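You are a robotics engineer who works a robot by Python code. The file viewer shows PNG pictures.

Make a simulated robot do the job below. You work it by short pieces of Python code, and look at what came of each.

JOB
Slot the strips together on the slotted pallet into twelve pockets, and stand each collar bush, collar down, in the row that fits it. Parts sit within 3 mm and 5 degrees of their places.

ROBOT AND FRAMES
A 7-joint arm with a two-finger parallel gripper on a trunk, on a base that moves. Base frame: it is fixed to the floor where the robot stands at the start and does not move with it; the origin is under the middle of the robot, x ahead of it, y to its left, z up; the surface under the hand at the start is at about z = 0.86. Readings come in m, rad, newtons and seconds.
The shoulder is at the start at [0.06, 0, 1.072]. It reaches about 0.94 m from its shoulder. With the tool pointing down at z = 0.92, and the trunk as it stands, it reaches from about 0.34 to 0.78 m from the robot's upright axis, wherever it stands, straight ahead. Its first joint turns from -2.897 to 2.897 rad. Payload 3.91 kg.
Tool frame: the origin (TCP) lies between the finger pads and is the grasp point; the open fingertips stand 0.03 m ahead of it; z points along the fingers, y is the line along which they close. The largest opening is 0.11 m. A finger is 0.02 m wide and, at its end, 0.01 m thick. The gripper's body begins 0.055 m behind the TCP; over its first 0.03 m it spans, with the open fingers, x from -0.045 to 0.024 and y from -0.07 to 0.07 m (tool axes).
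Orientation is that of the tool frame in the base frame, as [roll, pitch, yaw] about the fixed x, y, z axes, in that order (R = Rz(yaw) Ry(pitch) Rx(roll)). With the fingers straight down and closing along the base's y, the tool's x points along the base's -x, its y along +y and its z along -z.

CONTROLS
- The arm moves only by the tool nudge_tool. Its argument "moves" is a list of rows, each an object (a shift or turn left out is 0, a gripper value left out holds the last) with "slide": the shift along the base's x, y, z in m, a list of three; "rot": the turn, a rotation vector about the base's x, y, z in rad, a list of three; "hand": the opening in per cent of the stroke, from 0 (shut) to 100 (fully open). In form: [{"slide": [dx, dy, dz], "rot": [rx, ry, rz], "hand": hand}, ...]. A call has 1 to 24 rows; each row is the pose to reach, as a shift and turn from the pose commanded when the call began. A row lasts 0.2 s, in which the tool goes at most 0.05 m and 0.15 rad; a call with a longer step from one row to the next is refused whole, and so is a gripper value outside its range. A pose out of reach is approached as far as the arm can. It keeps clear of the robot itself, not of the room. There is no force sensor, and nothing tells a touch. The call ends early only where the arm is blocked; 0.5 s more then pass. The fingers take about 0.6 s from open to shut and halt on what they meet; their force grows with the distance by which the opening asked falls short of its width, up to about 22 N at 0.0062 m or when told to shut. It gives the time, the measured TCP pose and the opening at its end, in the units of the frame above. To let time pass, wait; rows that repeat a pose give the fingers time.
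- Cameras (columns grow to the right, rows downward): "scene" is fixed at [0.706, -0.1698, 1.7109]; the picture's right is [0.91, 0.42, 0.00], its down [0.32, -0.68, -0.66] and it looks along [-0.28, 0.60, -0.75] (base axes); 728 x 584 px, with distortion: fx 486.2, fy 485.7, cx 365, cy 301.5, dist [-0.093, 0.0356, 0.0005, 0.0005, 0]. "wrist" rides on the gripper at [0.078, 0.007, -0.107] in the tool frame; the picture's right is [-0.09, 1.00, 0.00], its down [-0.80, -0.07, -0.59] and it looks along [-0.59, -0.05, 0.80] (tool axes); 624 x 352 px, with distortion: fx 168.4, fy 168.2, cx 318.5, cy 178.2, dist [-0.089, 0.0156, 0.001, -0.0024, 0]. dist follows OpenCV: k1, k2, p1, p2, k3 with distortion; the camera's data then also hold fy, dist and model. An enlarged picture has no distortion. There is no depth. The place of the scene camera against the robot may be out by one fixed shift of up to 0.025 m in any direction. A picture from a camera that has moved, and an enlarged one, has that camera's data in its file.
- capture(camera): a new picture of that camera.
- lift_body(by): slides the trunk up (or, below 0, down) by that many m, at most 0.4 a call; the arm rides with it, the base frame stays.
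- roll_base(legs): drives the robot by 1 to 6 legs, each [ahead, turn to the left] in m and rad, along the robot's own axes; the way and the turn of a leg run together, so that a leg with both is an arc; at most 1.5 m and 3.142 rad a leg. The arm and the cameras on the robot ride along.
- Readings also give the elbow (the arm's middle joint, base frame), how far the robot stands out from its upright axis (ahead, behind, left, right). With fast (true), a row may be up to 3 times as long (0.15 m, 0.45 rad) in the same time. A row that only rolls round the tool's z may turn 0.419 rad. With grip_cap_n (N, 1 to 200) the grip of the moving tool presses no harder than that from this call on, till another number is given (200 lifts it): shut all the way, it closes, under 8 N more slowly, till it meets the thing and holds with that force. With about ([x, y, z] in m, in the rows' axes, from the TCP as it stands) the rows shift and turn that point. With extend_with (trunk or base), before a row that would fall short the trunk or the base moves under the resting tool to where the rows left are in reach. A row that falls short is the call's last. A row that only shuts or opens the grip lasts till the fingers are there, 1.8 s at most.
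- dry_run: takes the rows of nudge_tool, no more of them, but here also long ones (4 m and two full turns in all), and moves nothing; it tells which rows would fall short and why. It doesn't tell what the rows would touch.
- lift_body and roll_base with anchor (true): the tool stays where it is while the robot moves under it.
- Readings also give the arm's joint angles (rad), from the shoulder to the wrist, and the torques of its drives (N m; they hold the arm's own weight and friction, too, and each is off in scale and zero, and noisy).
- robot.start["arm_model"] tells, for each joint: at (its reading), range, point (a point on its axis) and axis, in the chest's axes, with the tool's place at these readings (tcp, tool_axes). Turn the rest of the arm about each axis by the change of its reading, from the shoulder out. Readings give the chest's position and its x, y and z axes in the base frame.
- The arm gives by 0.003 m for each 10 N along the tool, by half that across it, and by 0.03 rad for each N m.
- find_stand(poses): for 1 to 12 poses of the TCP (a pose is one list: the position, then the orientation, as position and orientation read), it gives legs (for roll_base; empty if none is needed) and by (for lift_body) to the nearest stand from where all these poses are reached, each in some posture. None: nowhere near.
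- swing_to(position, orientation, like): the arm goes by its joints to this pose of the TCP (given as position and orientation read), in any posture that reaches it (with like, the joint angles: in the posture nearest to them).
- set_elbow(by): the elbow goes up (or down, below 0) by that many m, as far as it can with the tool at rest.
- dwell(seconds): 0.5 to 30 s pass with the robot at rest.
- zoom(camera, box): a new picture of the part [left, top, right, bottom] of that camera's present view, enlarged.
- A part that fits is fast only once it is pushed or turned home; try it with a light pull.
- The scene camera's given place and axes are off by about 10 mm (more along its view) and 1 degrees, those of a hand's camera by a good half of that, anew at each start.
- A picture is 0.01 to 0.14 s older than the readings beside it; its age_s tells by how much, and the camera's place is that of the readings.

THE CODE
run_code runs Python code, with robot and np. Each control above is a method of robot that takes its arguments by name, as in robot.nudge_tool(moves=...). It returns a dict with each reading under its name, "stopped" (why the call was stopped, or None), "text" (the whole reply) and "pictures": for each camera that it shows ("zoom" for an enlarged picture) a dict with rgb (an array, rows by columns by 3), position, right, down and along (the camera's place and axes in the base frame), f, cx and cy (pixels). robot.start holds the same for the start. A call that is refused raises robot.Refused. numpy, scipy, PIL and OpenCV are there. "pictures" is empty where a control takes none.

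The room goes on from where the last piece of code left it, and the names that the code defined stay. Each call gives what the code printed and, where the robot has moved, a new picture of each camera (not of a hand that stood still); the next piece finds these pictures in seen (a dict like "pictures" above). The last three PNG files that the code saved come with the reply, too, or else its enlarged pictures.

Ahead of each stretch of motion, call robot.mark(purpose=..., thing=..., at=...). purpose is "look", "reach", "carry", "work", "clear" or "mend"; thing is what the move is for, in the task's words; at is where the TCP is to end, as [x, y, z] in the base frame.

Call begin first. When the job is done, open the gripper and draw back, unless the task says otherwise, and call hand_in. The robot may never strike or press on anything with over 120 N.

Request:
begin()

```text
The code runs in /workdir/runs/start0.
t: 0.0
position: [0.4676, 0.1072, 1.1476]
orientation: [-3.141, 0.0, -3.141]
opening: 0.1099
joint angles: [-0.047, 0.119, 0.23, 1.831, -0.03, 1.196, 0.286]
joint torques: [0.27, -11.32, 0.76, -7.88, 0.03, -0.01, 0.04]
elbow: [0.1426, 0.0156, 1.4443]
trunk travel left (down, up): [-0.517, 0.093]
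robot x, y, heading: [0.0017, -0.0001, 0.002]
stands out: [0.516, 0.25, 0.277, 0.258]
chest position: [0.0003, 0.0006, 1.072]
chest axes: [[1.0, 0.0, 0.0], [0.0, 1.0, -0.0001], [0.0, 0.0001, 1.0]]
at 0 s; pictures: scene, wrist
```

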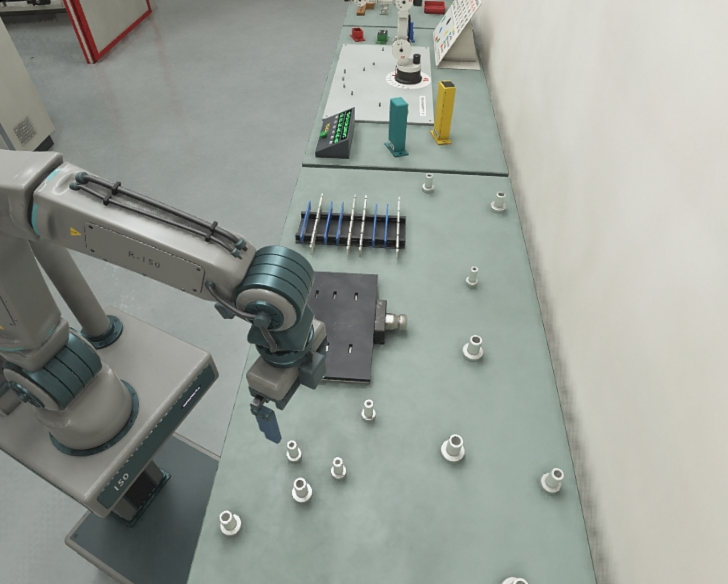

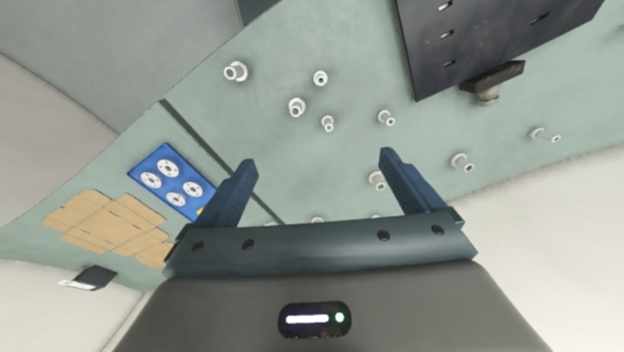

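```python
import numpy as np, cv2
from PIL import Image
print(robot.start.keys())
print(robot.start['text'])
print(robot.start['arm_model'])
for k,v in robot.start['pictures'].items():
    print(k,{a:b for a,b in v.items() if a!='rgb'})
def z(cam,box,name):
    r=robot.zoom(camera=cam,box=box)
    p=r['pictures']['zoom']
    Image.fromarray(p['rgb']).save(name)
    print(name,p['rgb'].shape,{a:b for a,b in p.items() if a!='rgb'})
    return p
Z1=z('scene',[285,180,425,270],'z1.png')
Z2=z('scene',[285,260,425,395],'z2.png')
Z3=z('scene',[190,380,600,584],'z3.png')
```

```text
dict_keys(['stopped', 'text', 't', 'position', 'orientation', 'opening', 'joint angles', 'joint torques', 'elbow', 'trunk travel left (down, up)', 'robot x, y, heading', 'stands out', 'chest position', 'chest axes', 'pictures', 'arm_model'])
t: 0.0
position: [0.4676, 0.1072, 1.1476]
orientation: [-3.141, 0.0, -3.141]
opening: 0.1099
joint angles: [-0.047, 0.119, 0.23, 1.831, -0.03, 1.196, 0.286]
joint torques: [0.27, -11.32, 0.76, -7.88, 0.03, -0.01, 0.04]
elbow: [0.1426, 0.0156, 1.4443]
trunk travel left (down, up): [-0.517, 0.093]
robot x, y, heading: [0.0017, -0.0001, 0.002]
stands out: [0.516, 0.25, 0.277, 0.258]
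chest position: [0.0003, 0.0006, 1.072]
chest axes: [[1.0, 0.0, 0.0], [0.0, 1.0, -0.0001], [0.0, 0.0001, 1.0]]
{'at': [-0.04747, 0.11938, 0.22986, 1.83033, -0.02897, 1.19503, 0.28641], 'range': [[-2.86234, 2.86234], [-1.46608, 2.05949], [-2.56563, 2.56563], [0.03491, 2.56563], [-2.86234, 2.86234], [-2.00713, 2.00713], [-3.00197, 3.00197]], 'point': [[0.06, -0.0001, -0.1599], [0.06, -0.0001, 0.0001], [0.0735, 0.0005, 0.1133], [0.1412, 0.0123, 0.373], [0.2548, 0.0446, 0.3671], [0.4672, 0.1072, 0.2798], [0.4672, 0.1072, 0.2098]], 'axis': [[0.0, 0.0001, -1.0], [-0.0474, 0.9989, 0.0001], [0.1189, 0.0055, 0.9929], [-0.2722, 0.9619, 0.0272], [0.8924, 0.2629, -0.3668], [-0.2825, 0.9593, 0.0003], [0.0001, 0.0004, -1.0]], 'slides': [False, False, False, False, False, False, False], 'tcp': [0.4672, 0.1073, 0.0748], 'tool_axes': [[-1.0, 0.0, -0.0001], [0.0, 1.0, 0.0004], [0.0001, 0.0004, -1.0]]}
scene {'position': array([ 0.706 , -0.1698,  1.7109]), 'right': array([0.9055, 0.4243, 0.    ]), 'down': array([ 0.3196, -0.682 , -0.6578]), 'along': array([-0.2791,  0.5956, -0.7532]), 'f': 486.2, 'cx': 365.0, 'cy': 301.5, 'fy': 485.7, 'dist': array([-0.093 ,  0.0356,  0.0005,  0.0005,  0.    ]), 'model': 'radial', 'age_s': 0.049}
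wrist {'position': array([0.3902, 0.1137, 1.2535]), 'right': array([0.0886, 0.996 , 0.    ]), 'down': array([ 0.8011, -0.0713,  0.5942]), 'along': array([ 0.5919, -0.0526, -0.8043]), 'f': 168.4, 'cx': 318.5, 'cy': 178.2, 'fy': 168.2, 'dist': array([-0.089 ,  0.0156,  0.001 , -0.0024,  0.    ]), 'model': 'radial', 'age_s': 0.015}
z1.png (581, 728, 3) {'position': array([ 0.706 , -0.1698,  1.7109]), 'right': array([0.9055, 0.4243, 0.    ]), 'down': array([ 0.3196, -0.682 , -0.6578]), 'along': array([-0.2791,  0.5956, -0.7532]), 'f': 2508.2, 'cx': 416.3, 'cy': 688.4, 'age_s': 0.049}
z2.png (581, 728, 3) {'position': array([ 0.706 , -0.1698,  1.7109]), 'right': array([0.9055, 0.4243, 0.    ]), 'down': array([ 0.3196, -0.682 , -0.6578]), 'along': array([-0.2791,  0.5956, -0.7532]), 'f': 2080.3, 'cx': 407.2, 'cy': 178.2, 'age_s': 0.049}
z3.png (581, 728, 3) {'position': array([ 0.706 , -0.1698,  1.7109]), 'right': array([0.9055, 0.4243, 0.    ]), 'down': array([ 0.3196, -0.682 , -0.6578]), 'along': array([-0.2791,  0.5956, -0.7532]), 'f': 828.1, 'cx': 309.9, 'cy': 33.5, 'age_s': 0.049}
at 0 s; pictures: z1.png, z2.png, z3.png
```

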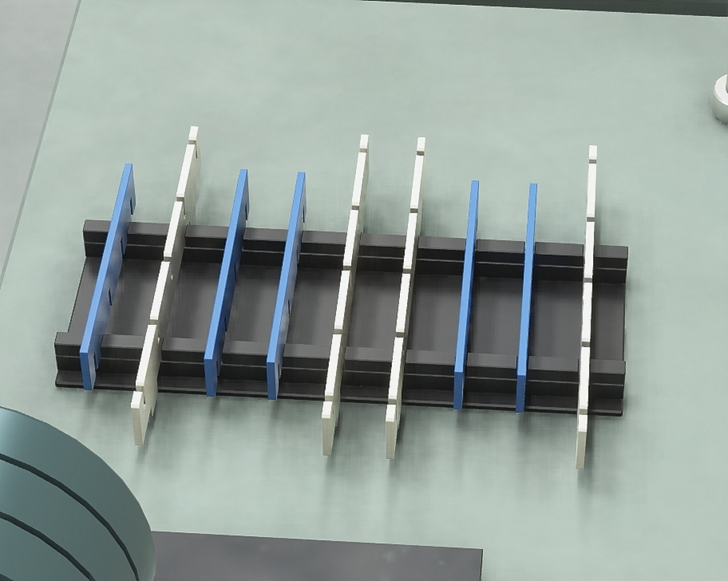

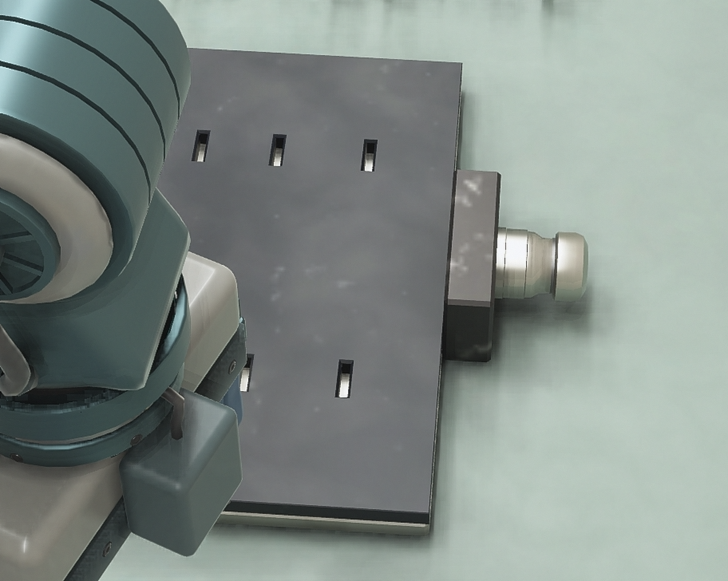

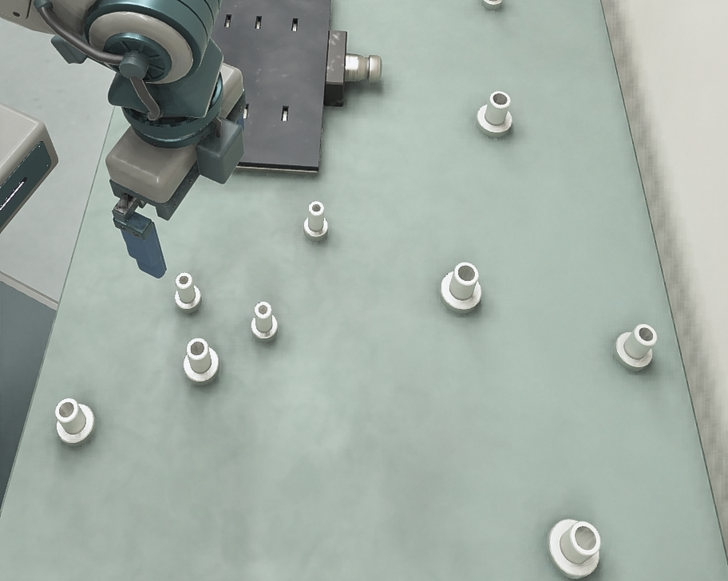

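```python
Z4=z('scene',[290,190,350,255],'z1.png')
Z5=z('wrist',[370,0,624,150],'z2.png')
Z6=z('wrist',[200,40,500,240],'z3.png')
```

```text
z1.png (581, 728, 3) {'position': array([ 0.706 , -0.1698,  1.7109]), 'right': array([0.9055, 0.4243, 0.    ]), 'down': array([ 0.3196, -0.682 , -0.6578]), 'along': array([-0.2791,  0.5956, -0.7532]), 'f': 4288.8, 'cx': 763.5, 'cy': 992.4, 'age_s': 0.049}
z2.png (350, 624, 3) {'position': array([0.3902, 0.1137, 1.2535]), 'right': array([0.0886, 0.996 , 0.    ]), 'down': array([ 0.8011, -0.0713,  0.5942]), 'along': array([ 0.5919, -0.0526, -0.8043]), 'f': 330.9, 'cx': -77.7, 'cy': 406.3, 'age_s': 0.015}
z3.png (350, 624, 3) {'position': array([0.3902, 0.1137, 1.2535]), 'right': array([0.0886, 0.996 , 0.    ]), 'down': array([ 0.8011, -0.0713,  0.5942]), 'along': array([ 0.5919, -0.0526, -0.8043]), 'f': 257.4, 'cx': 250.5, 'cy': 244.5, 'age_s': 0.015}
at 0 s; pictures: z1.png, z2.png, z3.png
```

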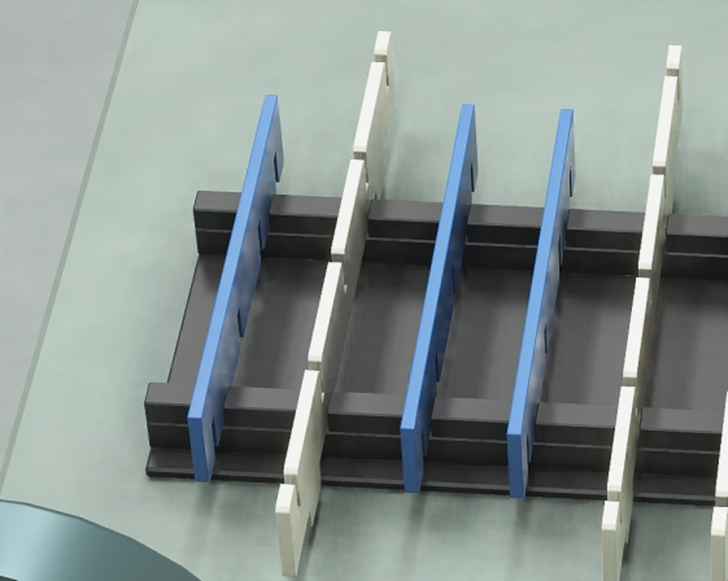

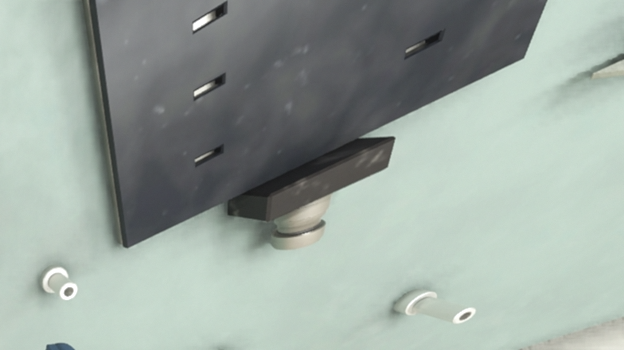

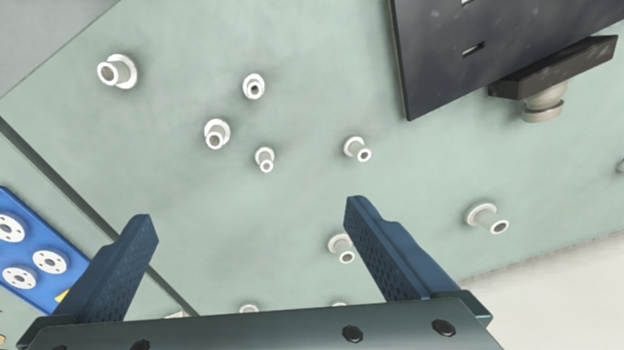

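```python
from scipy.spatial.transform import Rotation as Rot
from scipy.optimize import least_squares
np.set_printoptions(precision=4,suppress=True,linewidth=160)
def camR(p): return np.array([p['right'],p['down'],p['along']])
def proj(p,P):
    P=np.asarray(P,float); sh=P.shape[:-1]; P=P.reshape(-1,3)
    c=(P-p['position'])@camR(p).T
    x=c[:,0]/c[:,2]; y=c[:,1]/c[:,2]
    if p.get('dist') is not None:
        k1,k2,p1,p2,k3=p['dist']; r2=x*x+y*y
        rad=1+k1*r2+k2*r2*r2+k3*r2**3
        x,y=x*rad+2*p1*x*y+p2*(r2+2*x*x), y*rad+p1*(r2+2*y*y)+2*p2*x*y
    u=p['f']*x+p['cx']; v=p.get('fy',p['f'])*y+p['cy']
    u[c[:,2]<=0]=-1e4
    return np.stack([u,v],-1).reshape(sh+(2,))
def ray(p,uv):
    uv=np.asarray(uv,float).reshape(-1,2)
    x=(uv[:,0]-p['cx'])/p['f']; y=(uv[:,1]-p['cy'])/p.get('fy',p['f'])
    if p.get('dist') is not None:
        k1,k2,p1,p2,k3=p['dist']; x0,y0=x.copy(),y.copy()
        for i in range(40):
            r2=x*x+y*y; rad=1+k1*r2+k2*r2*r2+k3*r2**3
            x,y=(x0-(2*p1*x*y+p2*(r2+2*x*x)))/rad,(y0-(p1*(r2+2*y*y)+2*p2*x*y))/rad
    d=np.stack([x,y,np.ones_like(x)],-1)@camR(p)
    return d/np.linalg.norm(d,axis=1,keepdims=True)
def onz(p,uv,z):
    d=ray(p,uv); t=(z-p['position'][2])/d[:,2]
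    return p['position']+d*t[:,None]
def tri(obs):
    A=np.zeros((3,3));b=np.zeros(3)
    for p,uv in obs:
        d=ray(p,uv)[0]; M=np.eye(3)-np.outer(d,d); A+=M; b+=M@p['position']
    X=np.linalg.solve(A,b)
    return X,[np.linalg.norm(np.cross(X-p['position'],ray(p,uv)[0])) for p,uv in obs]
def topview(p,z,xr,yr,res=0.001):
    xs=np.arange(xr[1],xr[0],-res); ys=np.arange(yr[1],yr[0],-res)
    X,Y=np.meshgrid(xs,ys,indexing='ij')
    uv=proj(p,np.stack([X,Y,np.full_like(X,z)],-1)).astype(np.float32)
    im=cv2.remap(p['rgb'],uv[...,0],uv[...,1],cv2.INTER_CUBIC)
    for x in np.arange(np.ceil(xr[0]*10)/10,xr[1],0.1):
        r=int((xr[1]-x)/res); cv2.line(im,(0,r),(12,r),(255,0,0),1); cv2.putText(im,'%.1f'%x,(14,r+4),0,0.4,(255,0,0),1)
    for y in np.arange(np.ceil(yr[0]*10)/10,yr[1],0.1):
        c=int((yr[1]-y)/res); cv2.line(im,(c,0),(c,12),(255,0,0),1); cv2.putText(im,'%.1f'%y,(c-10,24),0,0.4,(255,0,0),1)
    return im
S0=robot.start['pictures']['scene'];W0=robot.start['pictures']['wrist']
Image.fromarray(topview(S0,0.86,(-0.1,1.1),(-0.4,1.2),0.0015)).save('z1.png')
Image.fromarray(topview(W0,0.86,(-0.1,1.1),(-0.4,1.2),0.0015)).save('z2.png')
Z7=z('scene',[400,160,560,370],'z3.png')
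```

```text
z3.png (581, 728, 3) {'position': array([ 0.706 , -0.1698,  1.7109]), 'right': array([0.9055, 0.4243, 0.    ]), 'down': array([ 0.3196, -0.682 , -0.6578]), 'along': array([-0.2791,  0.5956, -0.7532]), 'f': 1317.7, 'cx': 46.4, 'cy': 392.4, 'age_s': 0.049}
at 0 s; pictures: z1.png, z2.png, z3.png
```

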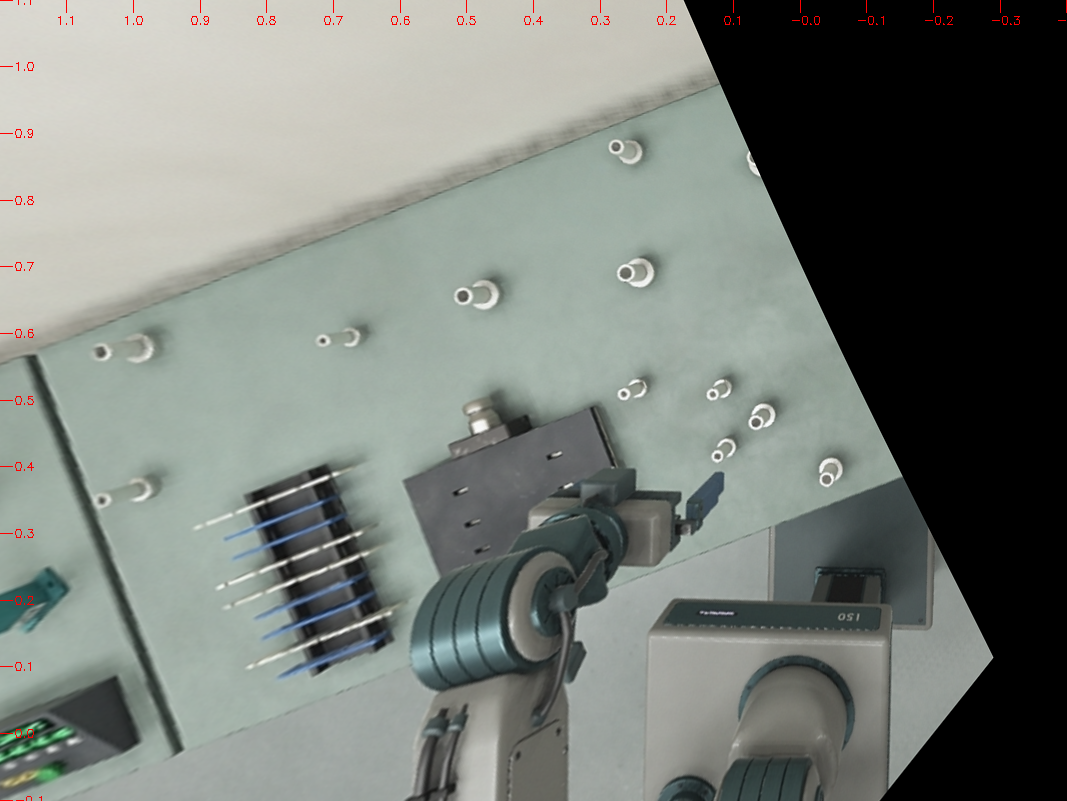

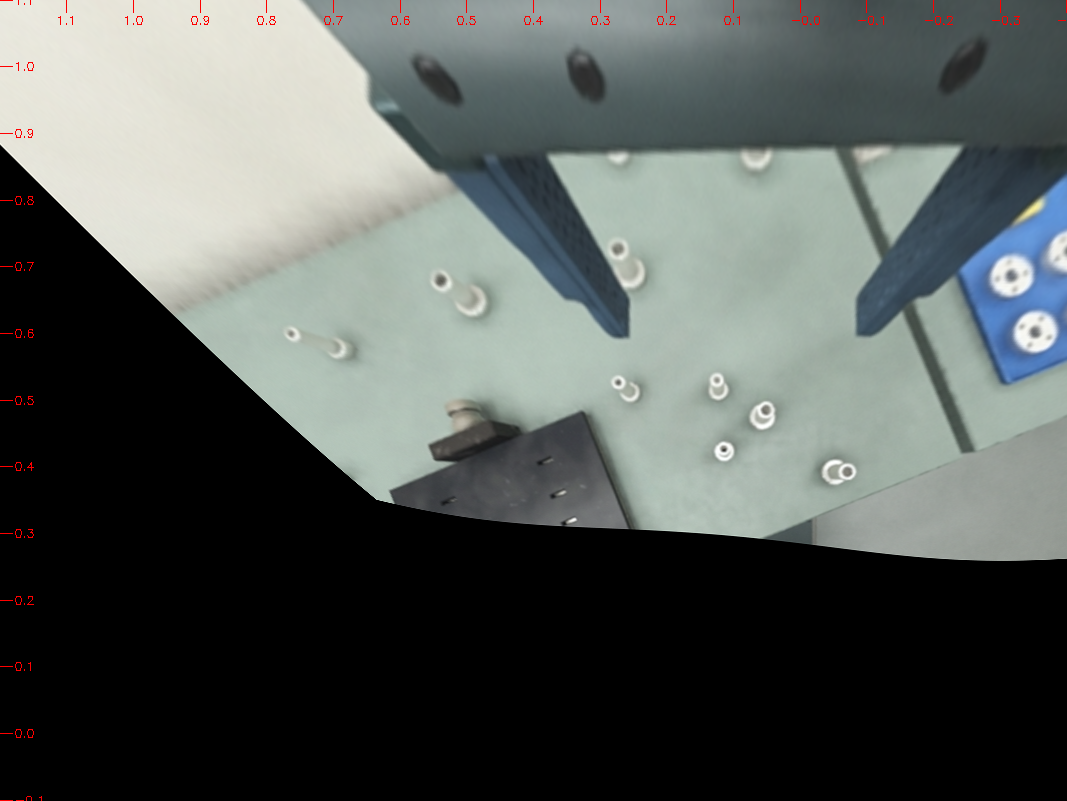

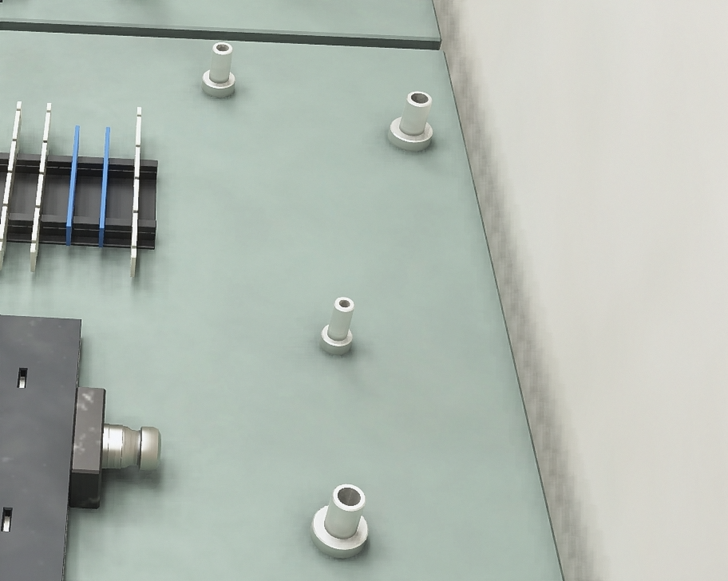

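```python
def zq(cam,box):
    return robot.zoom(camera=cam,box=[float(b) for b in box])['pictures']['zoom']
ZA=zq('scene',[292,190,352,252]);ZB=zq('scene',[335,190,410,255])
def show(p,name,crop=None,s=2,gamma=1.0):
    im=p['rgb'] if isinstance(p,dict) else p
    if crop: im=im[crop[1]:crop[3],crop[0]:crop[2]]
    if gamma!=1: im=(255*(im/255.)**gamma).astype(np.uint8)
    im=cv2.resize(im,None,fx=s,fy=s,interpolation=cv2.INTER_CUBIC)
    Image.fromarray(im).save(name)
show(ZA,'z1.png',s=2);show(ZB,'z2.png',s=2)
print({a:b for a,b in ZA.items() if a!='rgb'},{a:b for a,b in ZB.items() if a!='rgb'})
```

```text
{'position': array([ 0.706 , -0.1698,  1.7109]), 'right': array([0.9055, 0.4243, 0.    ]), 'down': array([ 0.3196, -0.682 , -0.6578]), 'along': array([-0.2791,  0.5956, -0.7532]), 'f': 4500.0, 'cx': 764.4, 'cy': 1040.3, 'age_s': 0.049} {'position': array([ 0.706 , -0.1698,  1.7109]), 'right': array([0.9055, 0.4243, 0.    ]), 'down': array([ 0.3196, -0.682 , -0.6578]), 'along': array([-0.2791,  0.5956, -0.7532]), 'f': 4306.1, 'cx': 297.4, 'cy': 994.0, 'age_s': 0.049}
at 0 s; pictures: z1.png, z2.png
```

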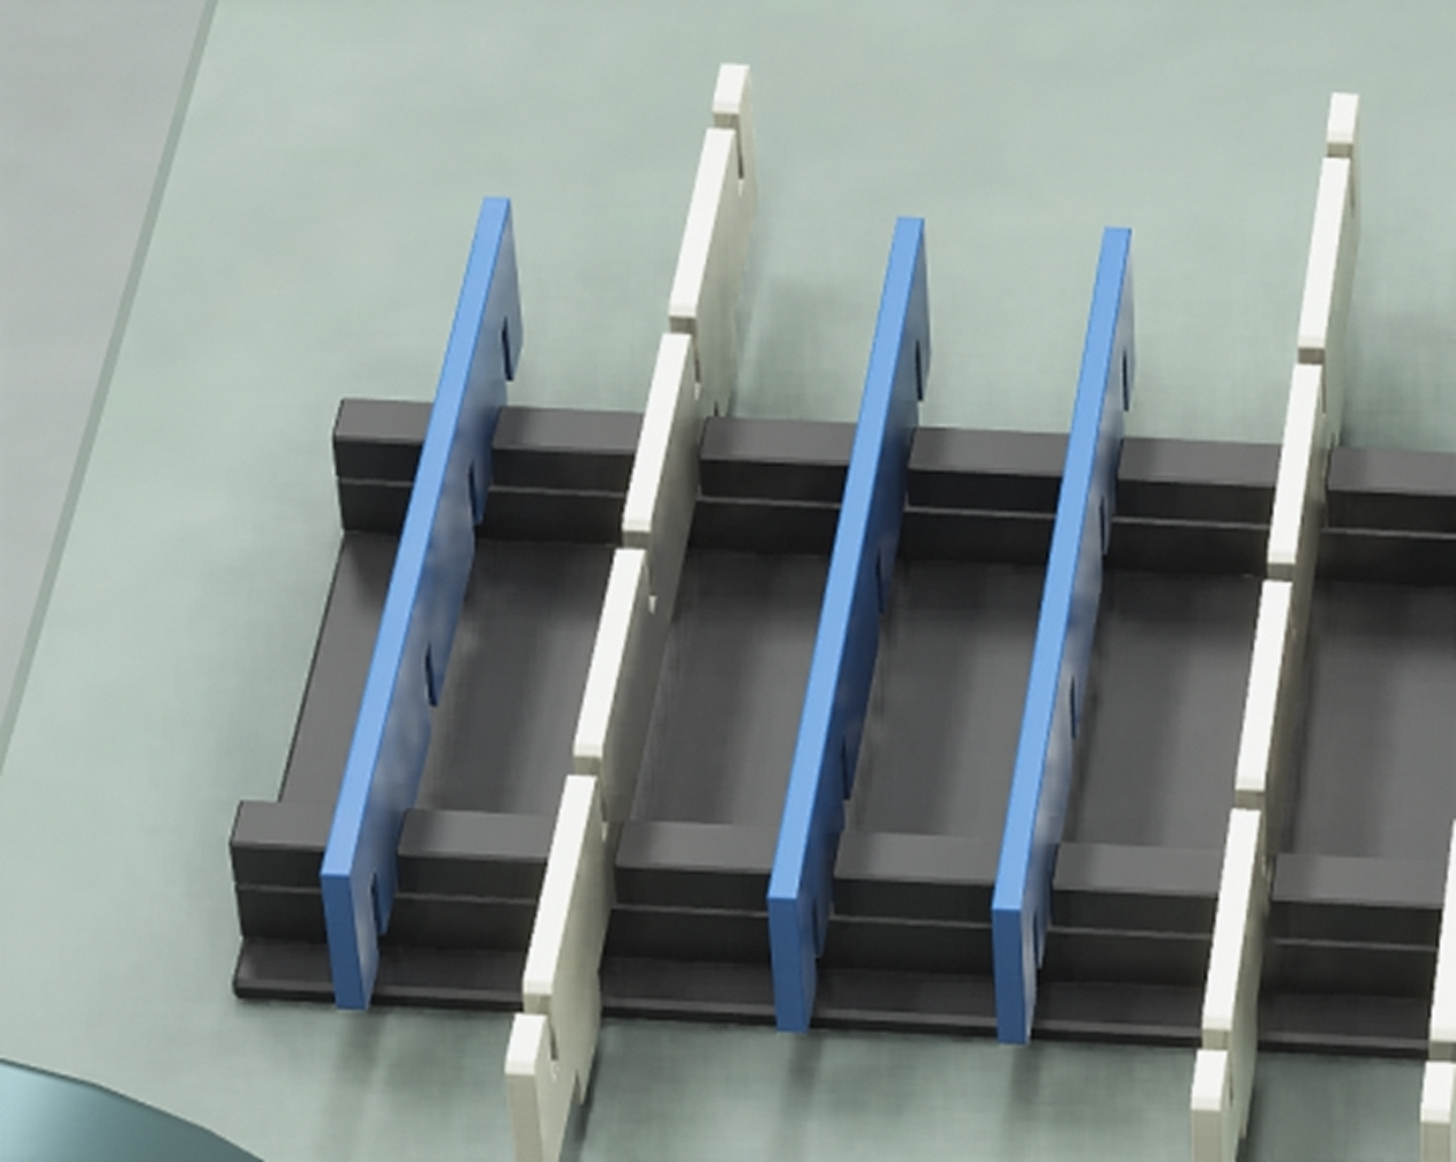

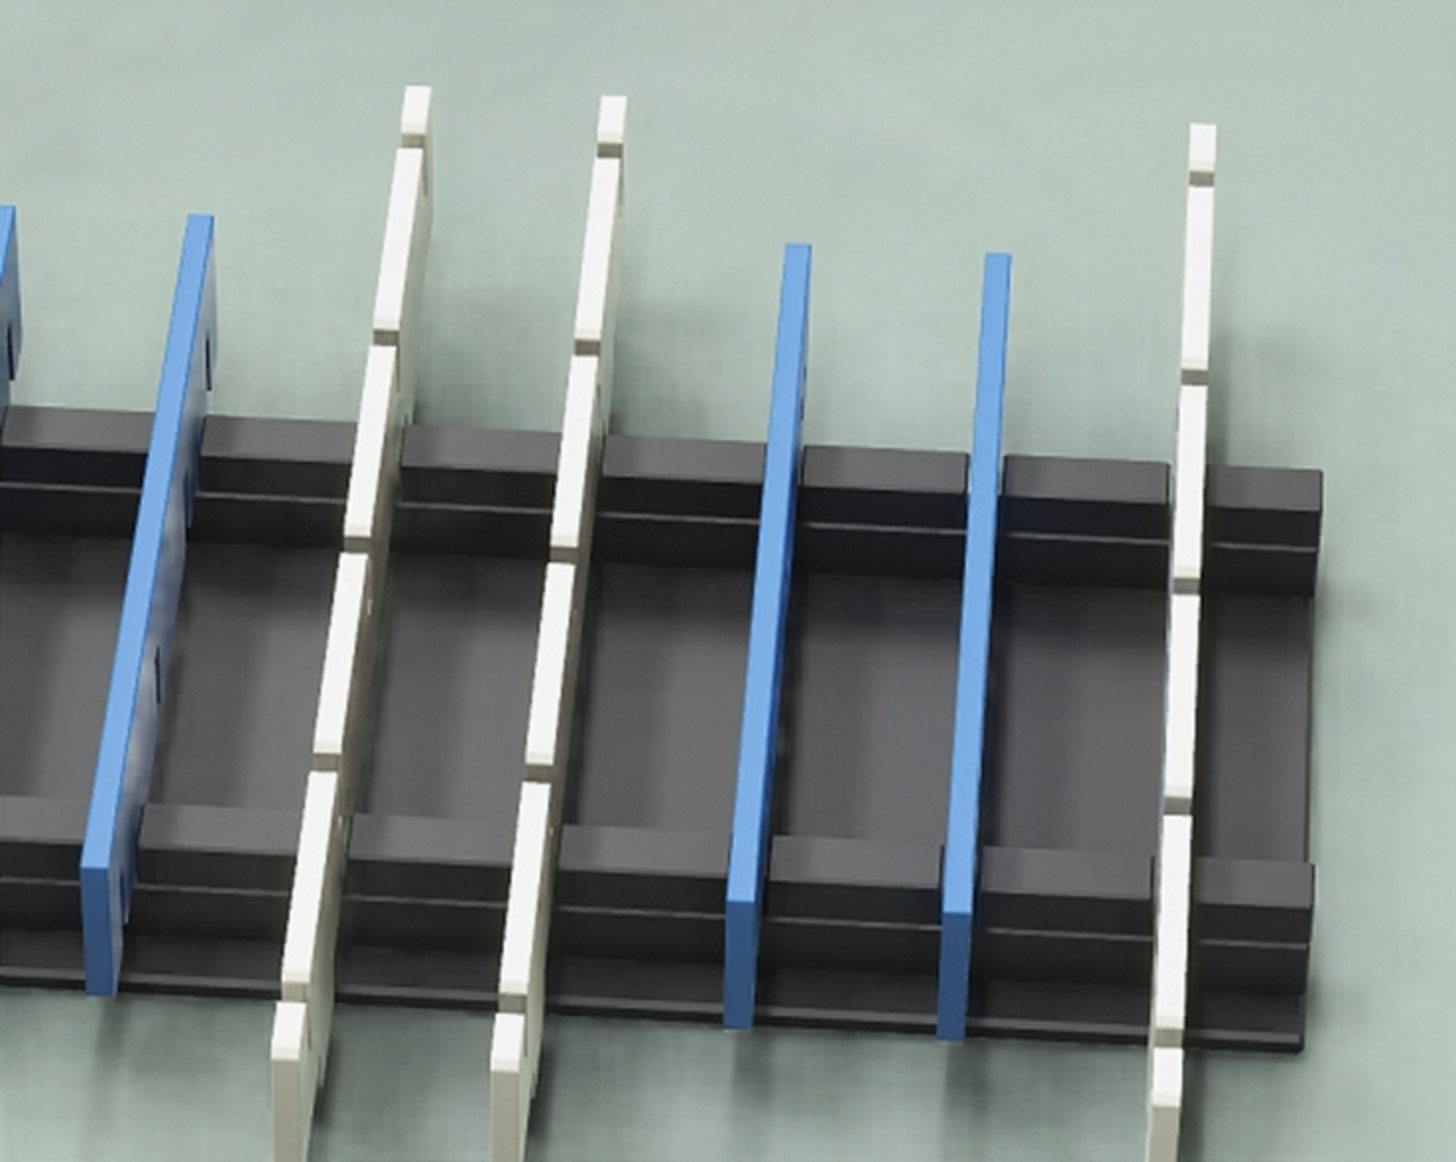

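```python
ZP1=zq('scene',[305,268,385,332]);ZP2=zq('scene',[305,325,385,389])
show(ZP1,'z1.png',s=1.5);show(ZP2,'z2.png',s=1.5)
ZB1=zq('scene',[275,425,365,510]);show(ZB1,'z3.png',s=1.5)
```

```text
at 0 s; pictures: z1.png, z2.png, z3.png
```

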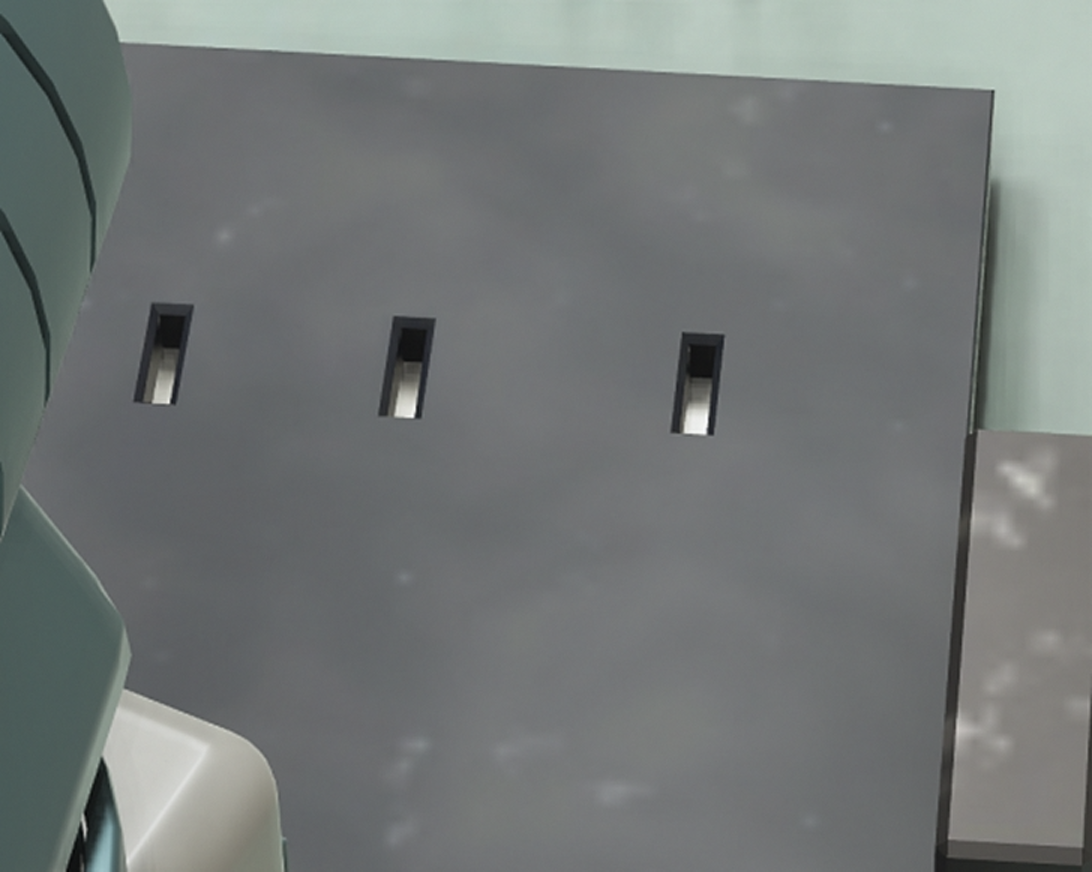

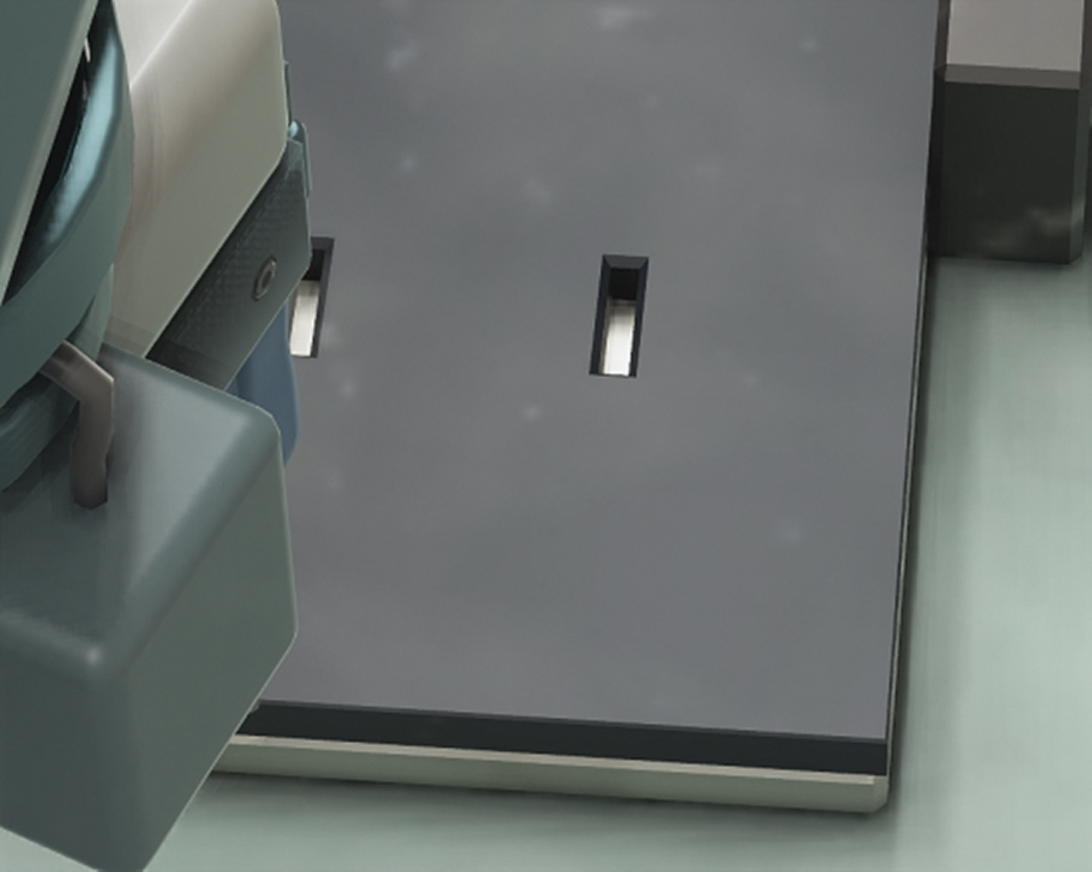

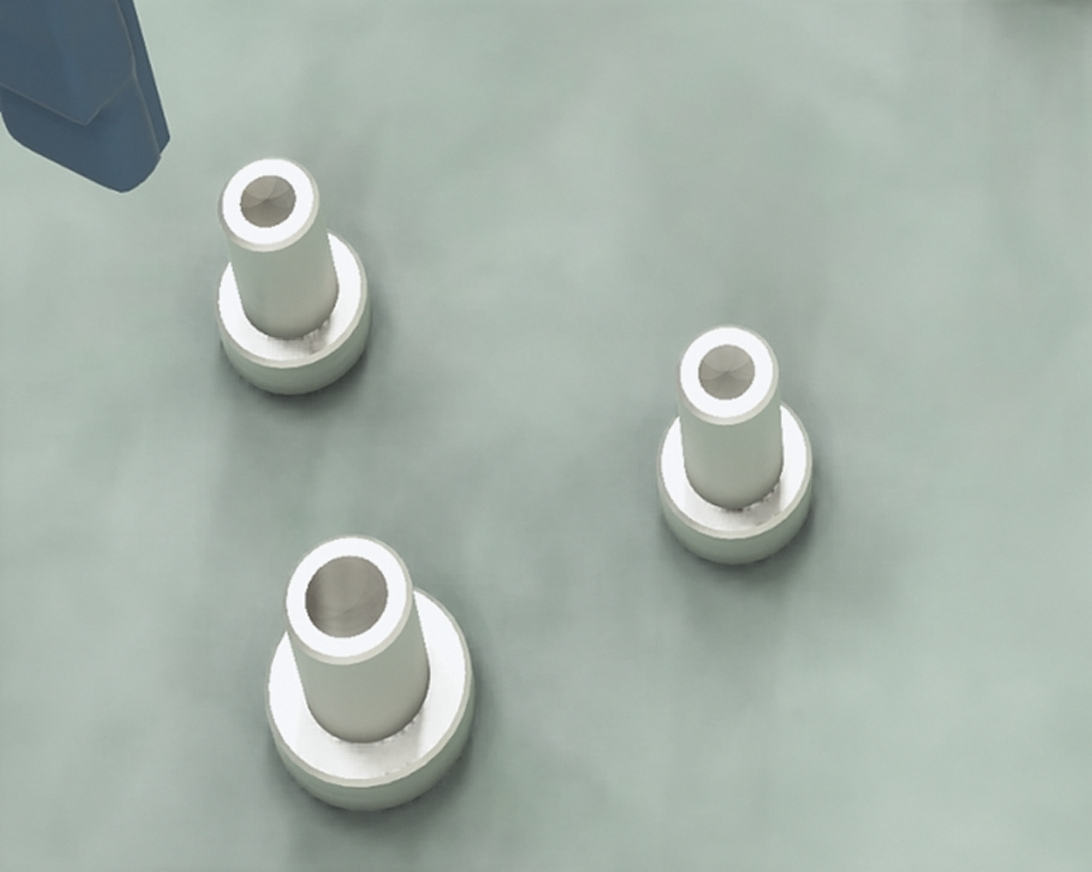

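```python
def px(uv,s): return (np.array(uv,float)+0.5)/s-0.5
zt=0.88
pa=onz(ZP1,px([(152,303),(194,305),(176,405),(134,402),(393,317),(436,319),(421,419),(379,416),(682,333),(725,335),(713,436),(671,433),(120,43),(993,90)],1.5),zt)
pb=onz(ZP2,px([(603,255),(650,257),(636,377),(589,374),(260,703),(886,739)],1.5),zt)
d=pa[13]-pb[5];print(np.degrees(np.arctan2(d[1],d[0]))-90, np.linalg.norm(d))
d=pa[13]-pa[12];print(np.degrees(np.arctan2(d[1],d[0])))
TH=np.radians(21.0)
def Rz(a): return Rot.from_rotvec([0,0,a]).as_matrix()
def toT(P): return np.asarray(P)@Rz(TH)
def toB(P): return np.asarray(P)@Rz(TH).T
print(toT(pa)*1000,toT(pb)*1000)
ra=onz(ZA,px([(497,198),(337,876),(735,65),(521,1073),(911,218),(783,897),(1118,228),(1007,909)],2),0.90)
rb=onz(ZB,px([(418,87),(286,1060),(613,97),(505,1069),(798,244),(741,902),(998,254),(957,912),(1203,124),(1166,1104)],2),0.90)
print(toT(ra)*1000,toT(rb)*1000)
print(toT(onz(S0,[(303,168),(220,490),(188,583),(509,178),(596,583)],0.86)))
# fingers, chest
print(toT([[0.706,-0.1698,1.71]]))
```

```text
21.043929146952806 0.2926858589719139
20.80516583300914
[[430.4357 338.8238 880.    ]
 [437.6433 338.8779 880.    ]
 [437.67   316.0246 880.    ]
 [430.527  316.1885 880.    ]
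 [471.8069 338.5558 880.    ]
 [479.1595 338.6221 880.    ]
 [479.1367 315.8507 880.    ]
 [472.0236 316.0143 880.    ]
 [521.1972 338.4158 880.    ]
 [528.5207 338.482  880.    ]
 [528.3628 315.5745 880.    ]
 [521.2853 315.7375 880.    ]
 [416.2059 400.2533 880.    ]
 [570.7704 399.7277 880.    ]] [[521.2761 191.5662 880.    ]
 [528.6203 191.7078 880.    ]
 [528.4863 168.9007 880.    ]
 [521.2316 168.9416 880.    ]
 [478.3301 106.5975 880.    ]
 [570.9948 107.042  880.    ]]
[[370.6064 648.9557 900.    ]
 [370.9055 499.3958 900.    ]
 [401.1896 683.3651 900.    ]
 [401.4667 462.2181 900.    ]
 [431.6002 648.5788 900.    ]
 [431.7041 499.4832 900.    ]
 [461.9889 648.391  900.    ]
 [462.1664 499.2347 900.    ]] [[492.1303 682.7886 900.    ]
 [492.7672 461.4109 900.    ]
 [522.4313 682.4136 900.    ]
 [523.0546 461.7624 900.    ]
 [553.034  647.8416 900.    ]
 [553.4267 498.3825 900.    ]
 [583.4311 647.5711 900.    ]
 [583.7859 498.4633 900.    ]
 [613.6289 682.1068 900.    ]
 [614.1454 461.2475 900.    ]]
[[ 0.3143  0.8634  0.86  ]
 [ 0.3216 -0.1291  0.86  ]
 [ 0.3078 -0.2807  0.86  ]
 [ 0.9458  0.8589  0.86  ]
 [ 0.9531 -0.2363  0.86  ]]
[[ 0.5983 -0.4115  1.71  ]]
at 0 s; pictures: none, as the robot has not moved
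```

```python
ZR=zq('scene',[0,280,300,584]);show(ZR,'z1.png',s=1.5,gamma=0.7)
ZW=zq('wrist',[100,0,340,130]);show(ZW,'z2.png',s=1.5,gamma=0.7)
def tool_R(yawT,tilt=0.0):
    # yawT: bench-frame direction in which the wrist camera faces (tool -x); tilt: fingers lean toward that direction
    R0=np.array([[-1,0,0],[0,1,0],[0,0,-1.]])
    return Rz(TH+yawT)@Rot.from_rotvec([0,-tilt,0]).as_matrix()@R0
def pose(pT,R): return list(map(float,toB(pT)))+list(map(float,Rot.from_matrix(R).as_euler('xyz')))
ps=[pose([0.37,0.573,0.93],tool_R(np.pi/2)),pose([0.614,0.573,0.93],tool_R(np.pi/2)),pose([0.40,0.254,0.93],tool_R(np.pi/2)),pose([0.525,0.254,0.93],tool_R(np.pi/2)),pose([0.46,0.156,0.93],tool_R(0))]
print(robot.find_stand(poses=ps)['text'])
print(robot.find_stand(poses=ps+[pose([0.89,0.71,0.93],tool_R(0.3,0.5))])['text'])
print(robot.find_stand(poses=[pose([0.89,0.71,0.93],tool_R(0.3,0.0))])['text'])
print(robot.find_stand(poses=[pose([0.902,-0.075,0.93],tool_R(0.0,0.0))])['text'])
```

```text
legs: [[0.0, 1.326], [0.3092, 0.0], [0.0, -1.326]]
by: -0.2
legs: [[0.0, 1.429], [0.5303, 0.0], [0.0, -1.168]]
by: -0.2
legs: [[0.0, 1.293], [0.546, 0.0], [0.0, -0.77]]
by: -0.2
legs: [[0.0, 0.464], [0.3354, 0.0], [0.0, 0.059]]
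by: -0.2
at 0 s; pictures: scene, wrist, z1.png, z2.png
```

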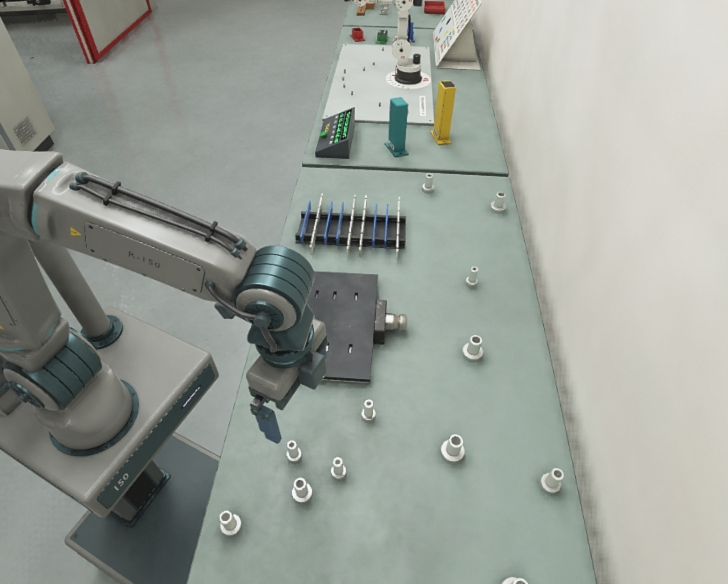

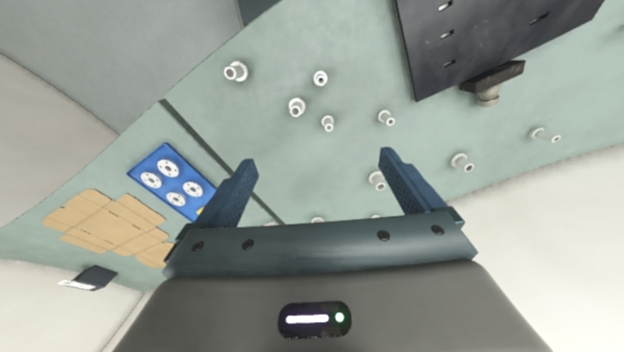

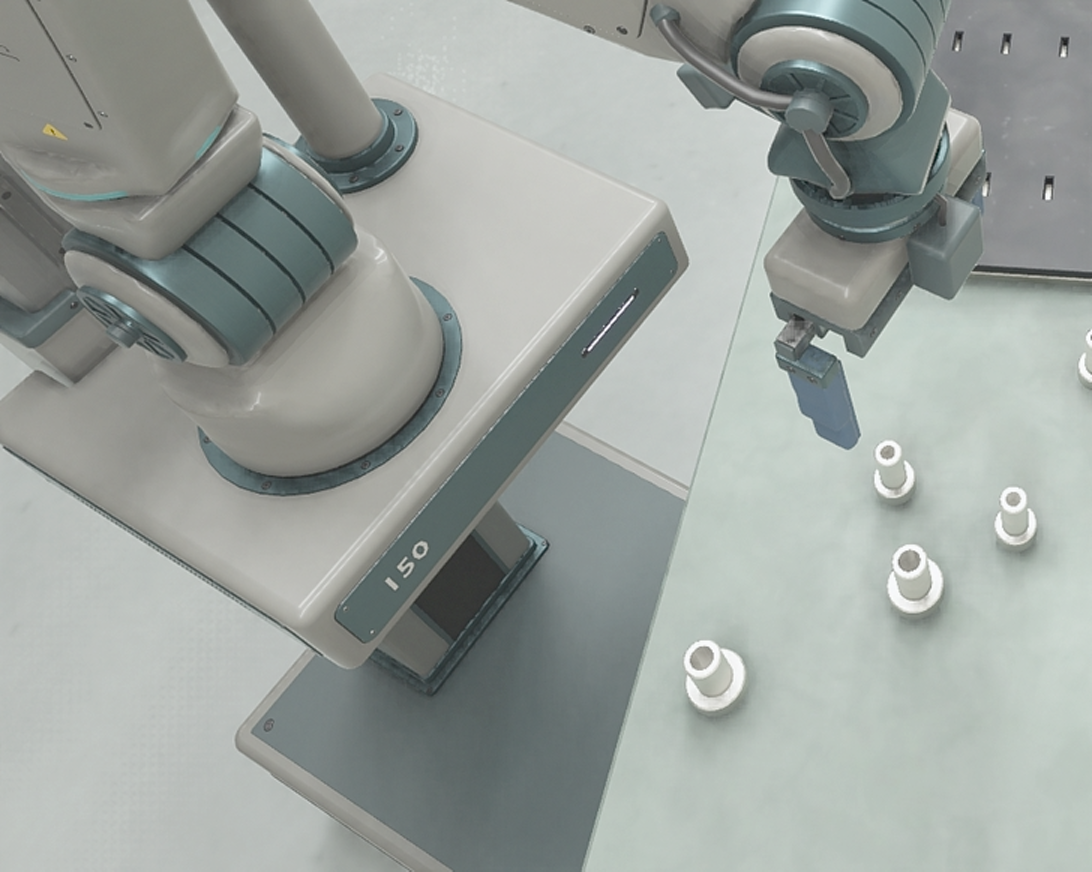

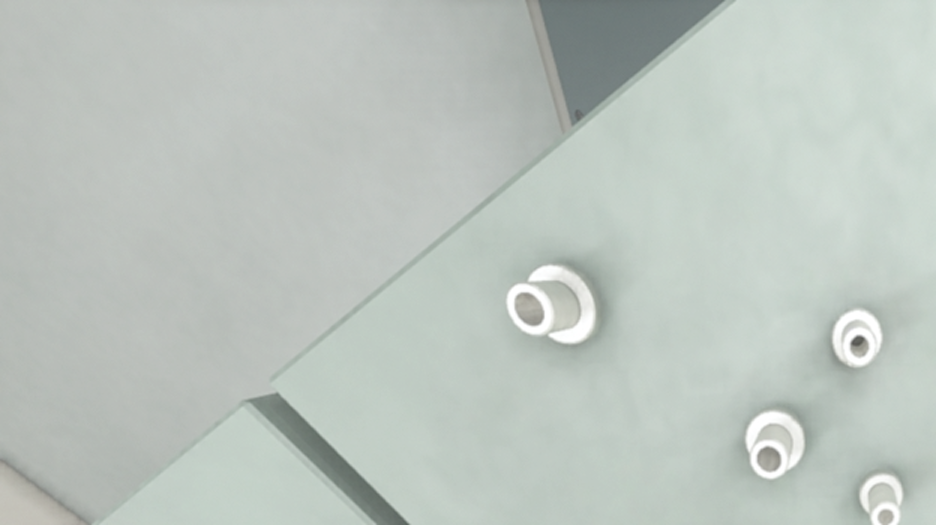

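```python
LOG=[]
ST={'r':robot.start}
def rec(r,tag=''):
    ST['r']=r; LOG.append((tag,r))
    p=np.array(r['position']); R=Rot.from_euler('xyz',r['orientation']).as_matrix()
    print(tag,'t',r['t'],'stopped',r['stopped'],'pT',toT(p)*1000,'rotT',np.degrees(Rot.from_matrix(Rz(-TH)@R@np.diag([-1,1,-1.])).as_euler('xyz')),'open',r['opening'])
    return r
LOG.append(('start',robot.start))
robot.mark(purpose='reach',thing='white strip in the rack',at=list(map(float,toB([0.401,0.573,0.915]))))
r=rec(robot.roll_base(legs=[[-0.12,1.937]]),'leg1')
print(r['text'])
```

```text
leg1 t 5.0 stopped None pT [-190.5702  409.5997 1146.5   ] rotT [ 0.034   0.1146 89.6148] open 0.1099
t: 5.0
position: [-0.3247, 0.3141, 1.1465]
orientation: [3.141, -0.002, -1.211]
opening: 0.1099
joint angles: [-0.049, 0.12, 0.23, 1.829, -0.03, 1.196, 0.288]
joint torques: [0.24, -11.35, 0.57, -8.49, 0.08, -0.02, 0.01]
elbow: [-0.1199, 0.0437, 1.4438]
trunk travel left (down, up): [-0.517, 0.093]
robot x, y, heading: [-0.0589, -0.0844, 1.929]
stands out: [0.516, 0.258, 0.277, 0.258]
chest position: [-0.0582, -0.0844, 1.0719]
chest axes: [[-0.3514, 0.9362, 0.0001], [-0.9362, -0.3514, -0.0001], [0.0, -0.0002, 1.0]]
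at 5 s; pictures: scene, wrist
```

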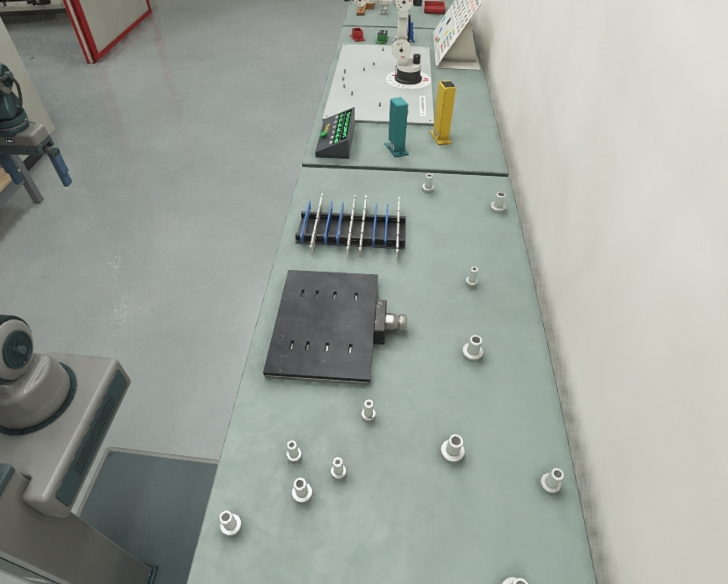

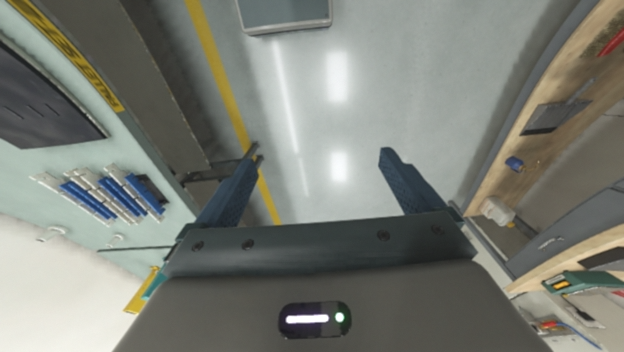

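```python
W1=seen['wrist']; S1=seen['scene']
for tag,r in LOG:
    if 'wrist' in r['pictures']: w=r['pictures']['wrist']
    else: w=W1
    R=Rot.from_euler('xyz',r['orientation']).as_matrix()
    print(R.T@(w['position']-np.array(r['position'])), Rot.from_matrix(R.T@camR(w).T).as_rotvec(), r['pictures'].keys())
Z1w=zq('wrist',[20,150,190,245]);show(Z1w,'z1.png',s=2)
Z1u=zq('wrist',[40,0,350,230]);show(Z1u,'z2.png',s=2,gamma=0.6)
ZP=zq('scene',[258,262,388,388]);show(ZP,'z3.png',s=1.5)
ZPs=[zq('scene',[290,275,370,315]),zq('scene',[280,330,362,365])]
ZPc=[zq('scene',[278,262,383,300]),zq('scene',[258,360,378,390])]
```

```text
[ 0.0774  0.0065 -0.1059] [-0.4818 -0.5259  1.5984] dict_keys(['scene', 'wrist'])
[ 0.0768  0.0046 -0.1071] [-0.4831 -0.5283  1.5959] dict_keys([])
at 5 s; pictures: z1.png, z2.png, z3.png
```

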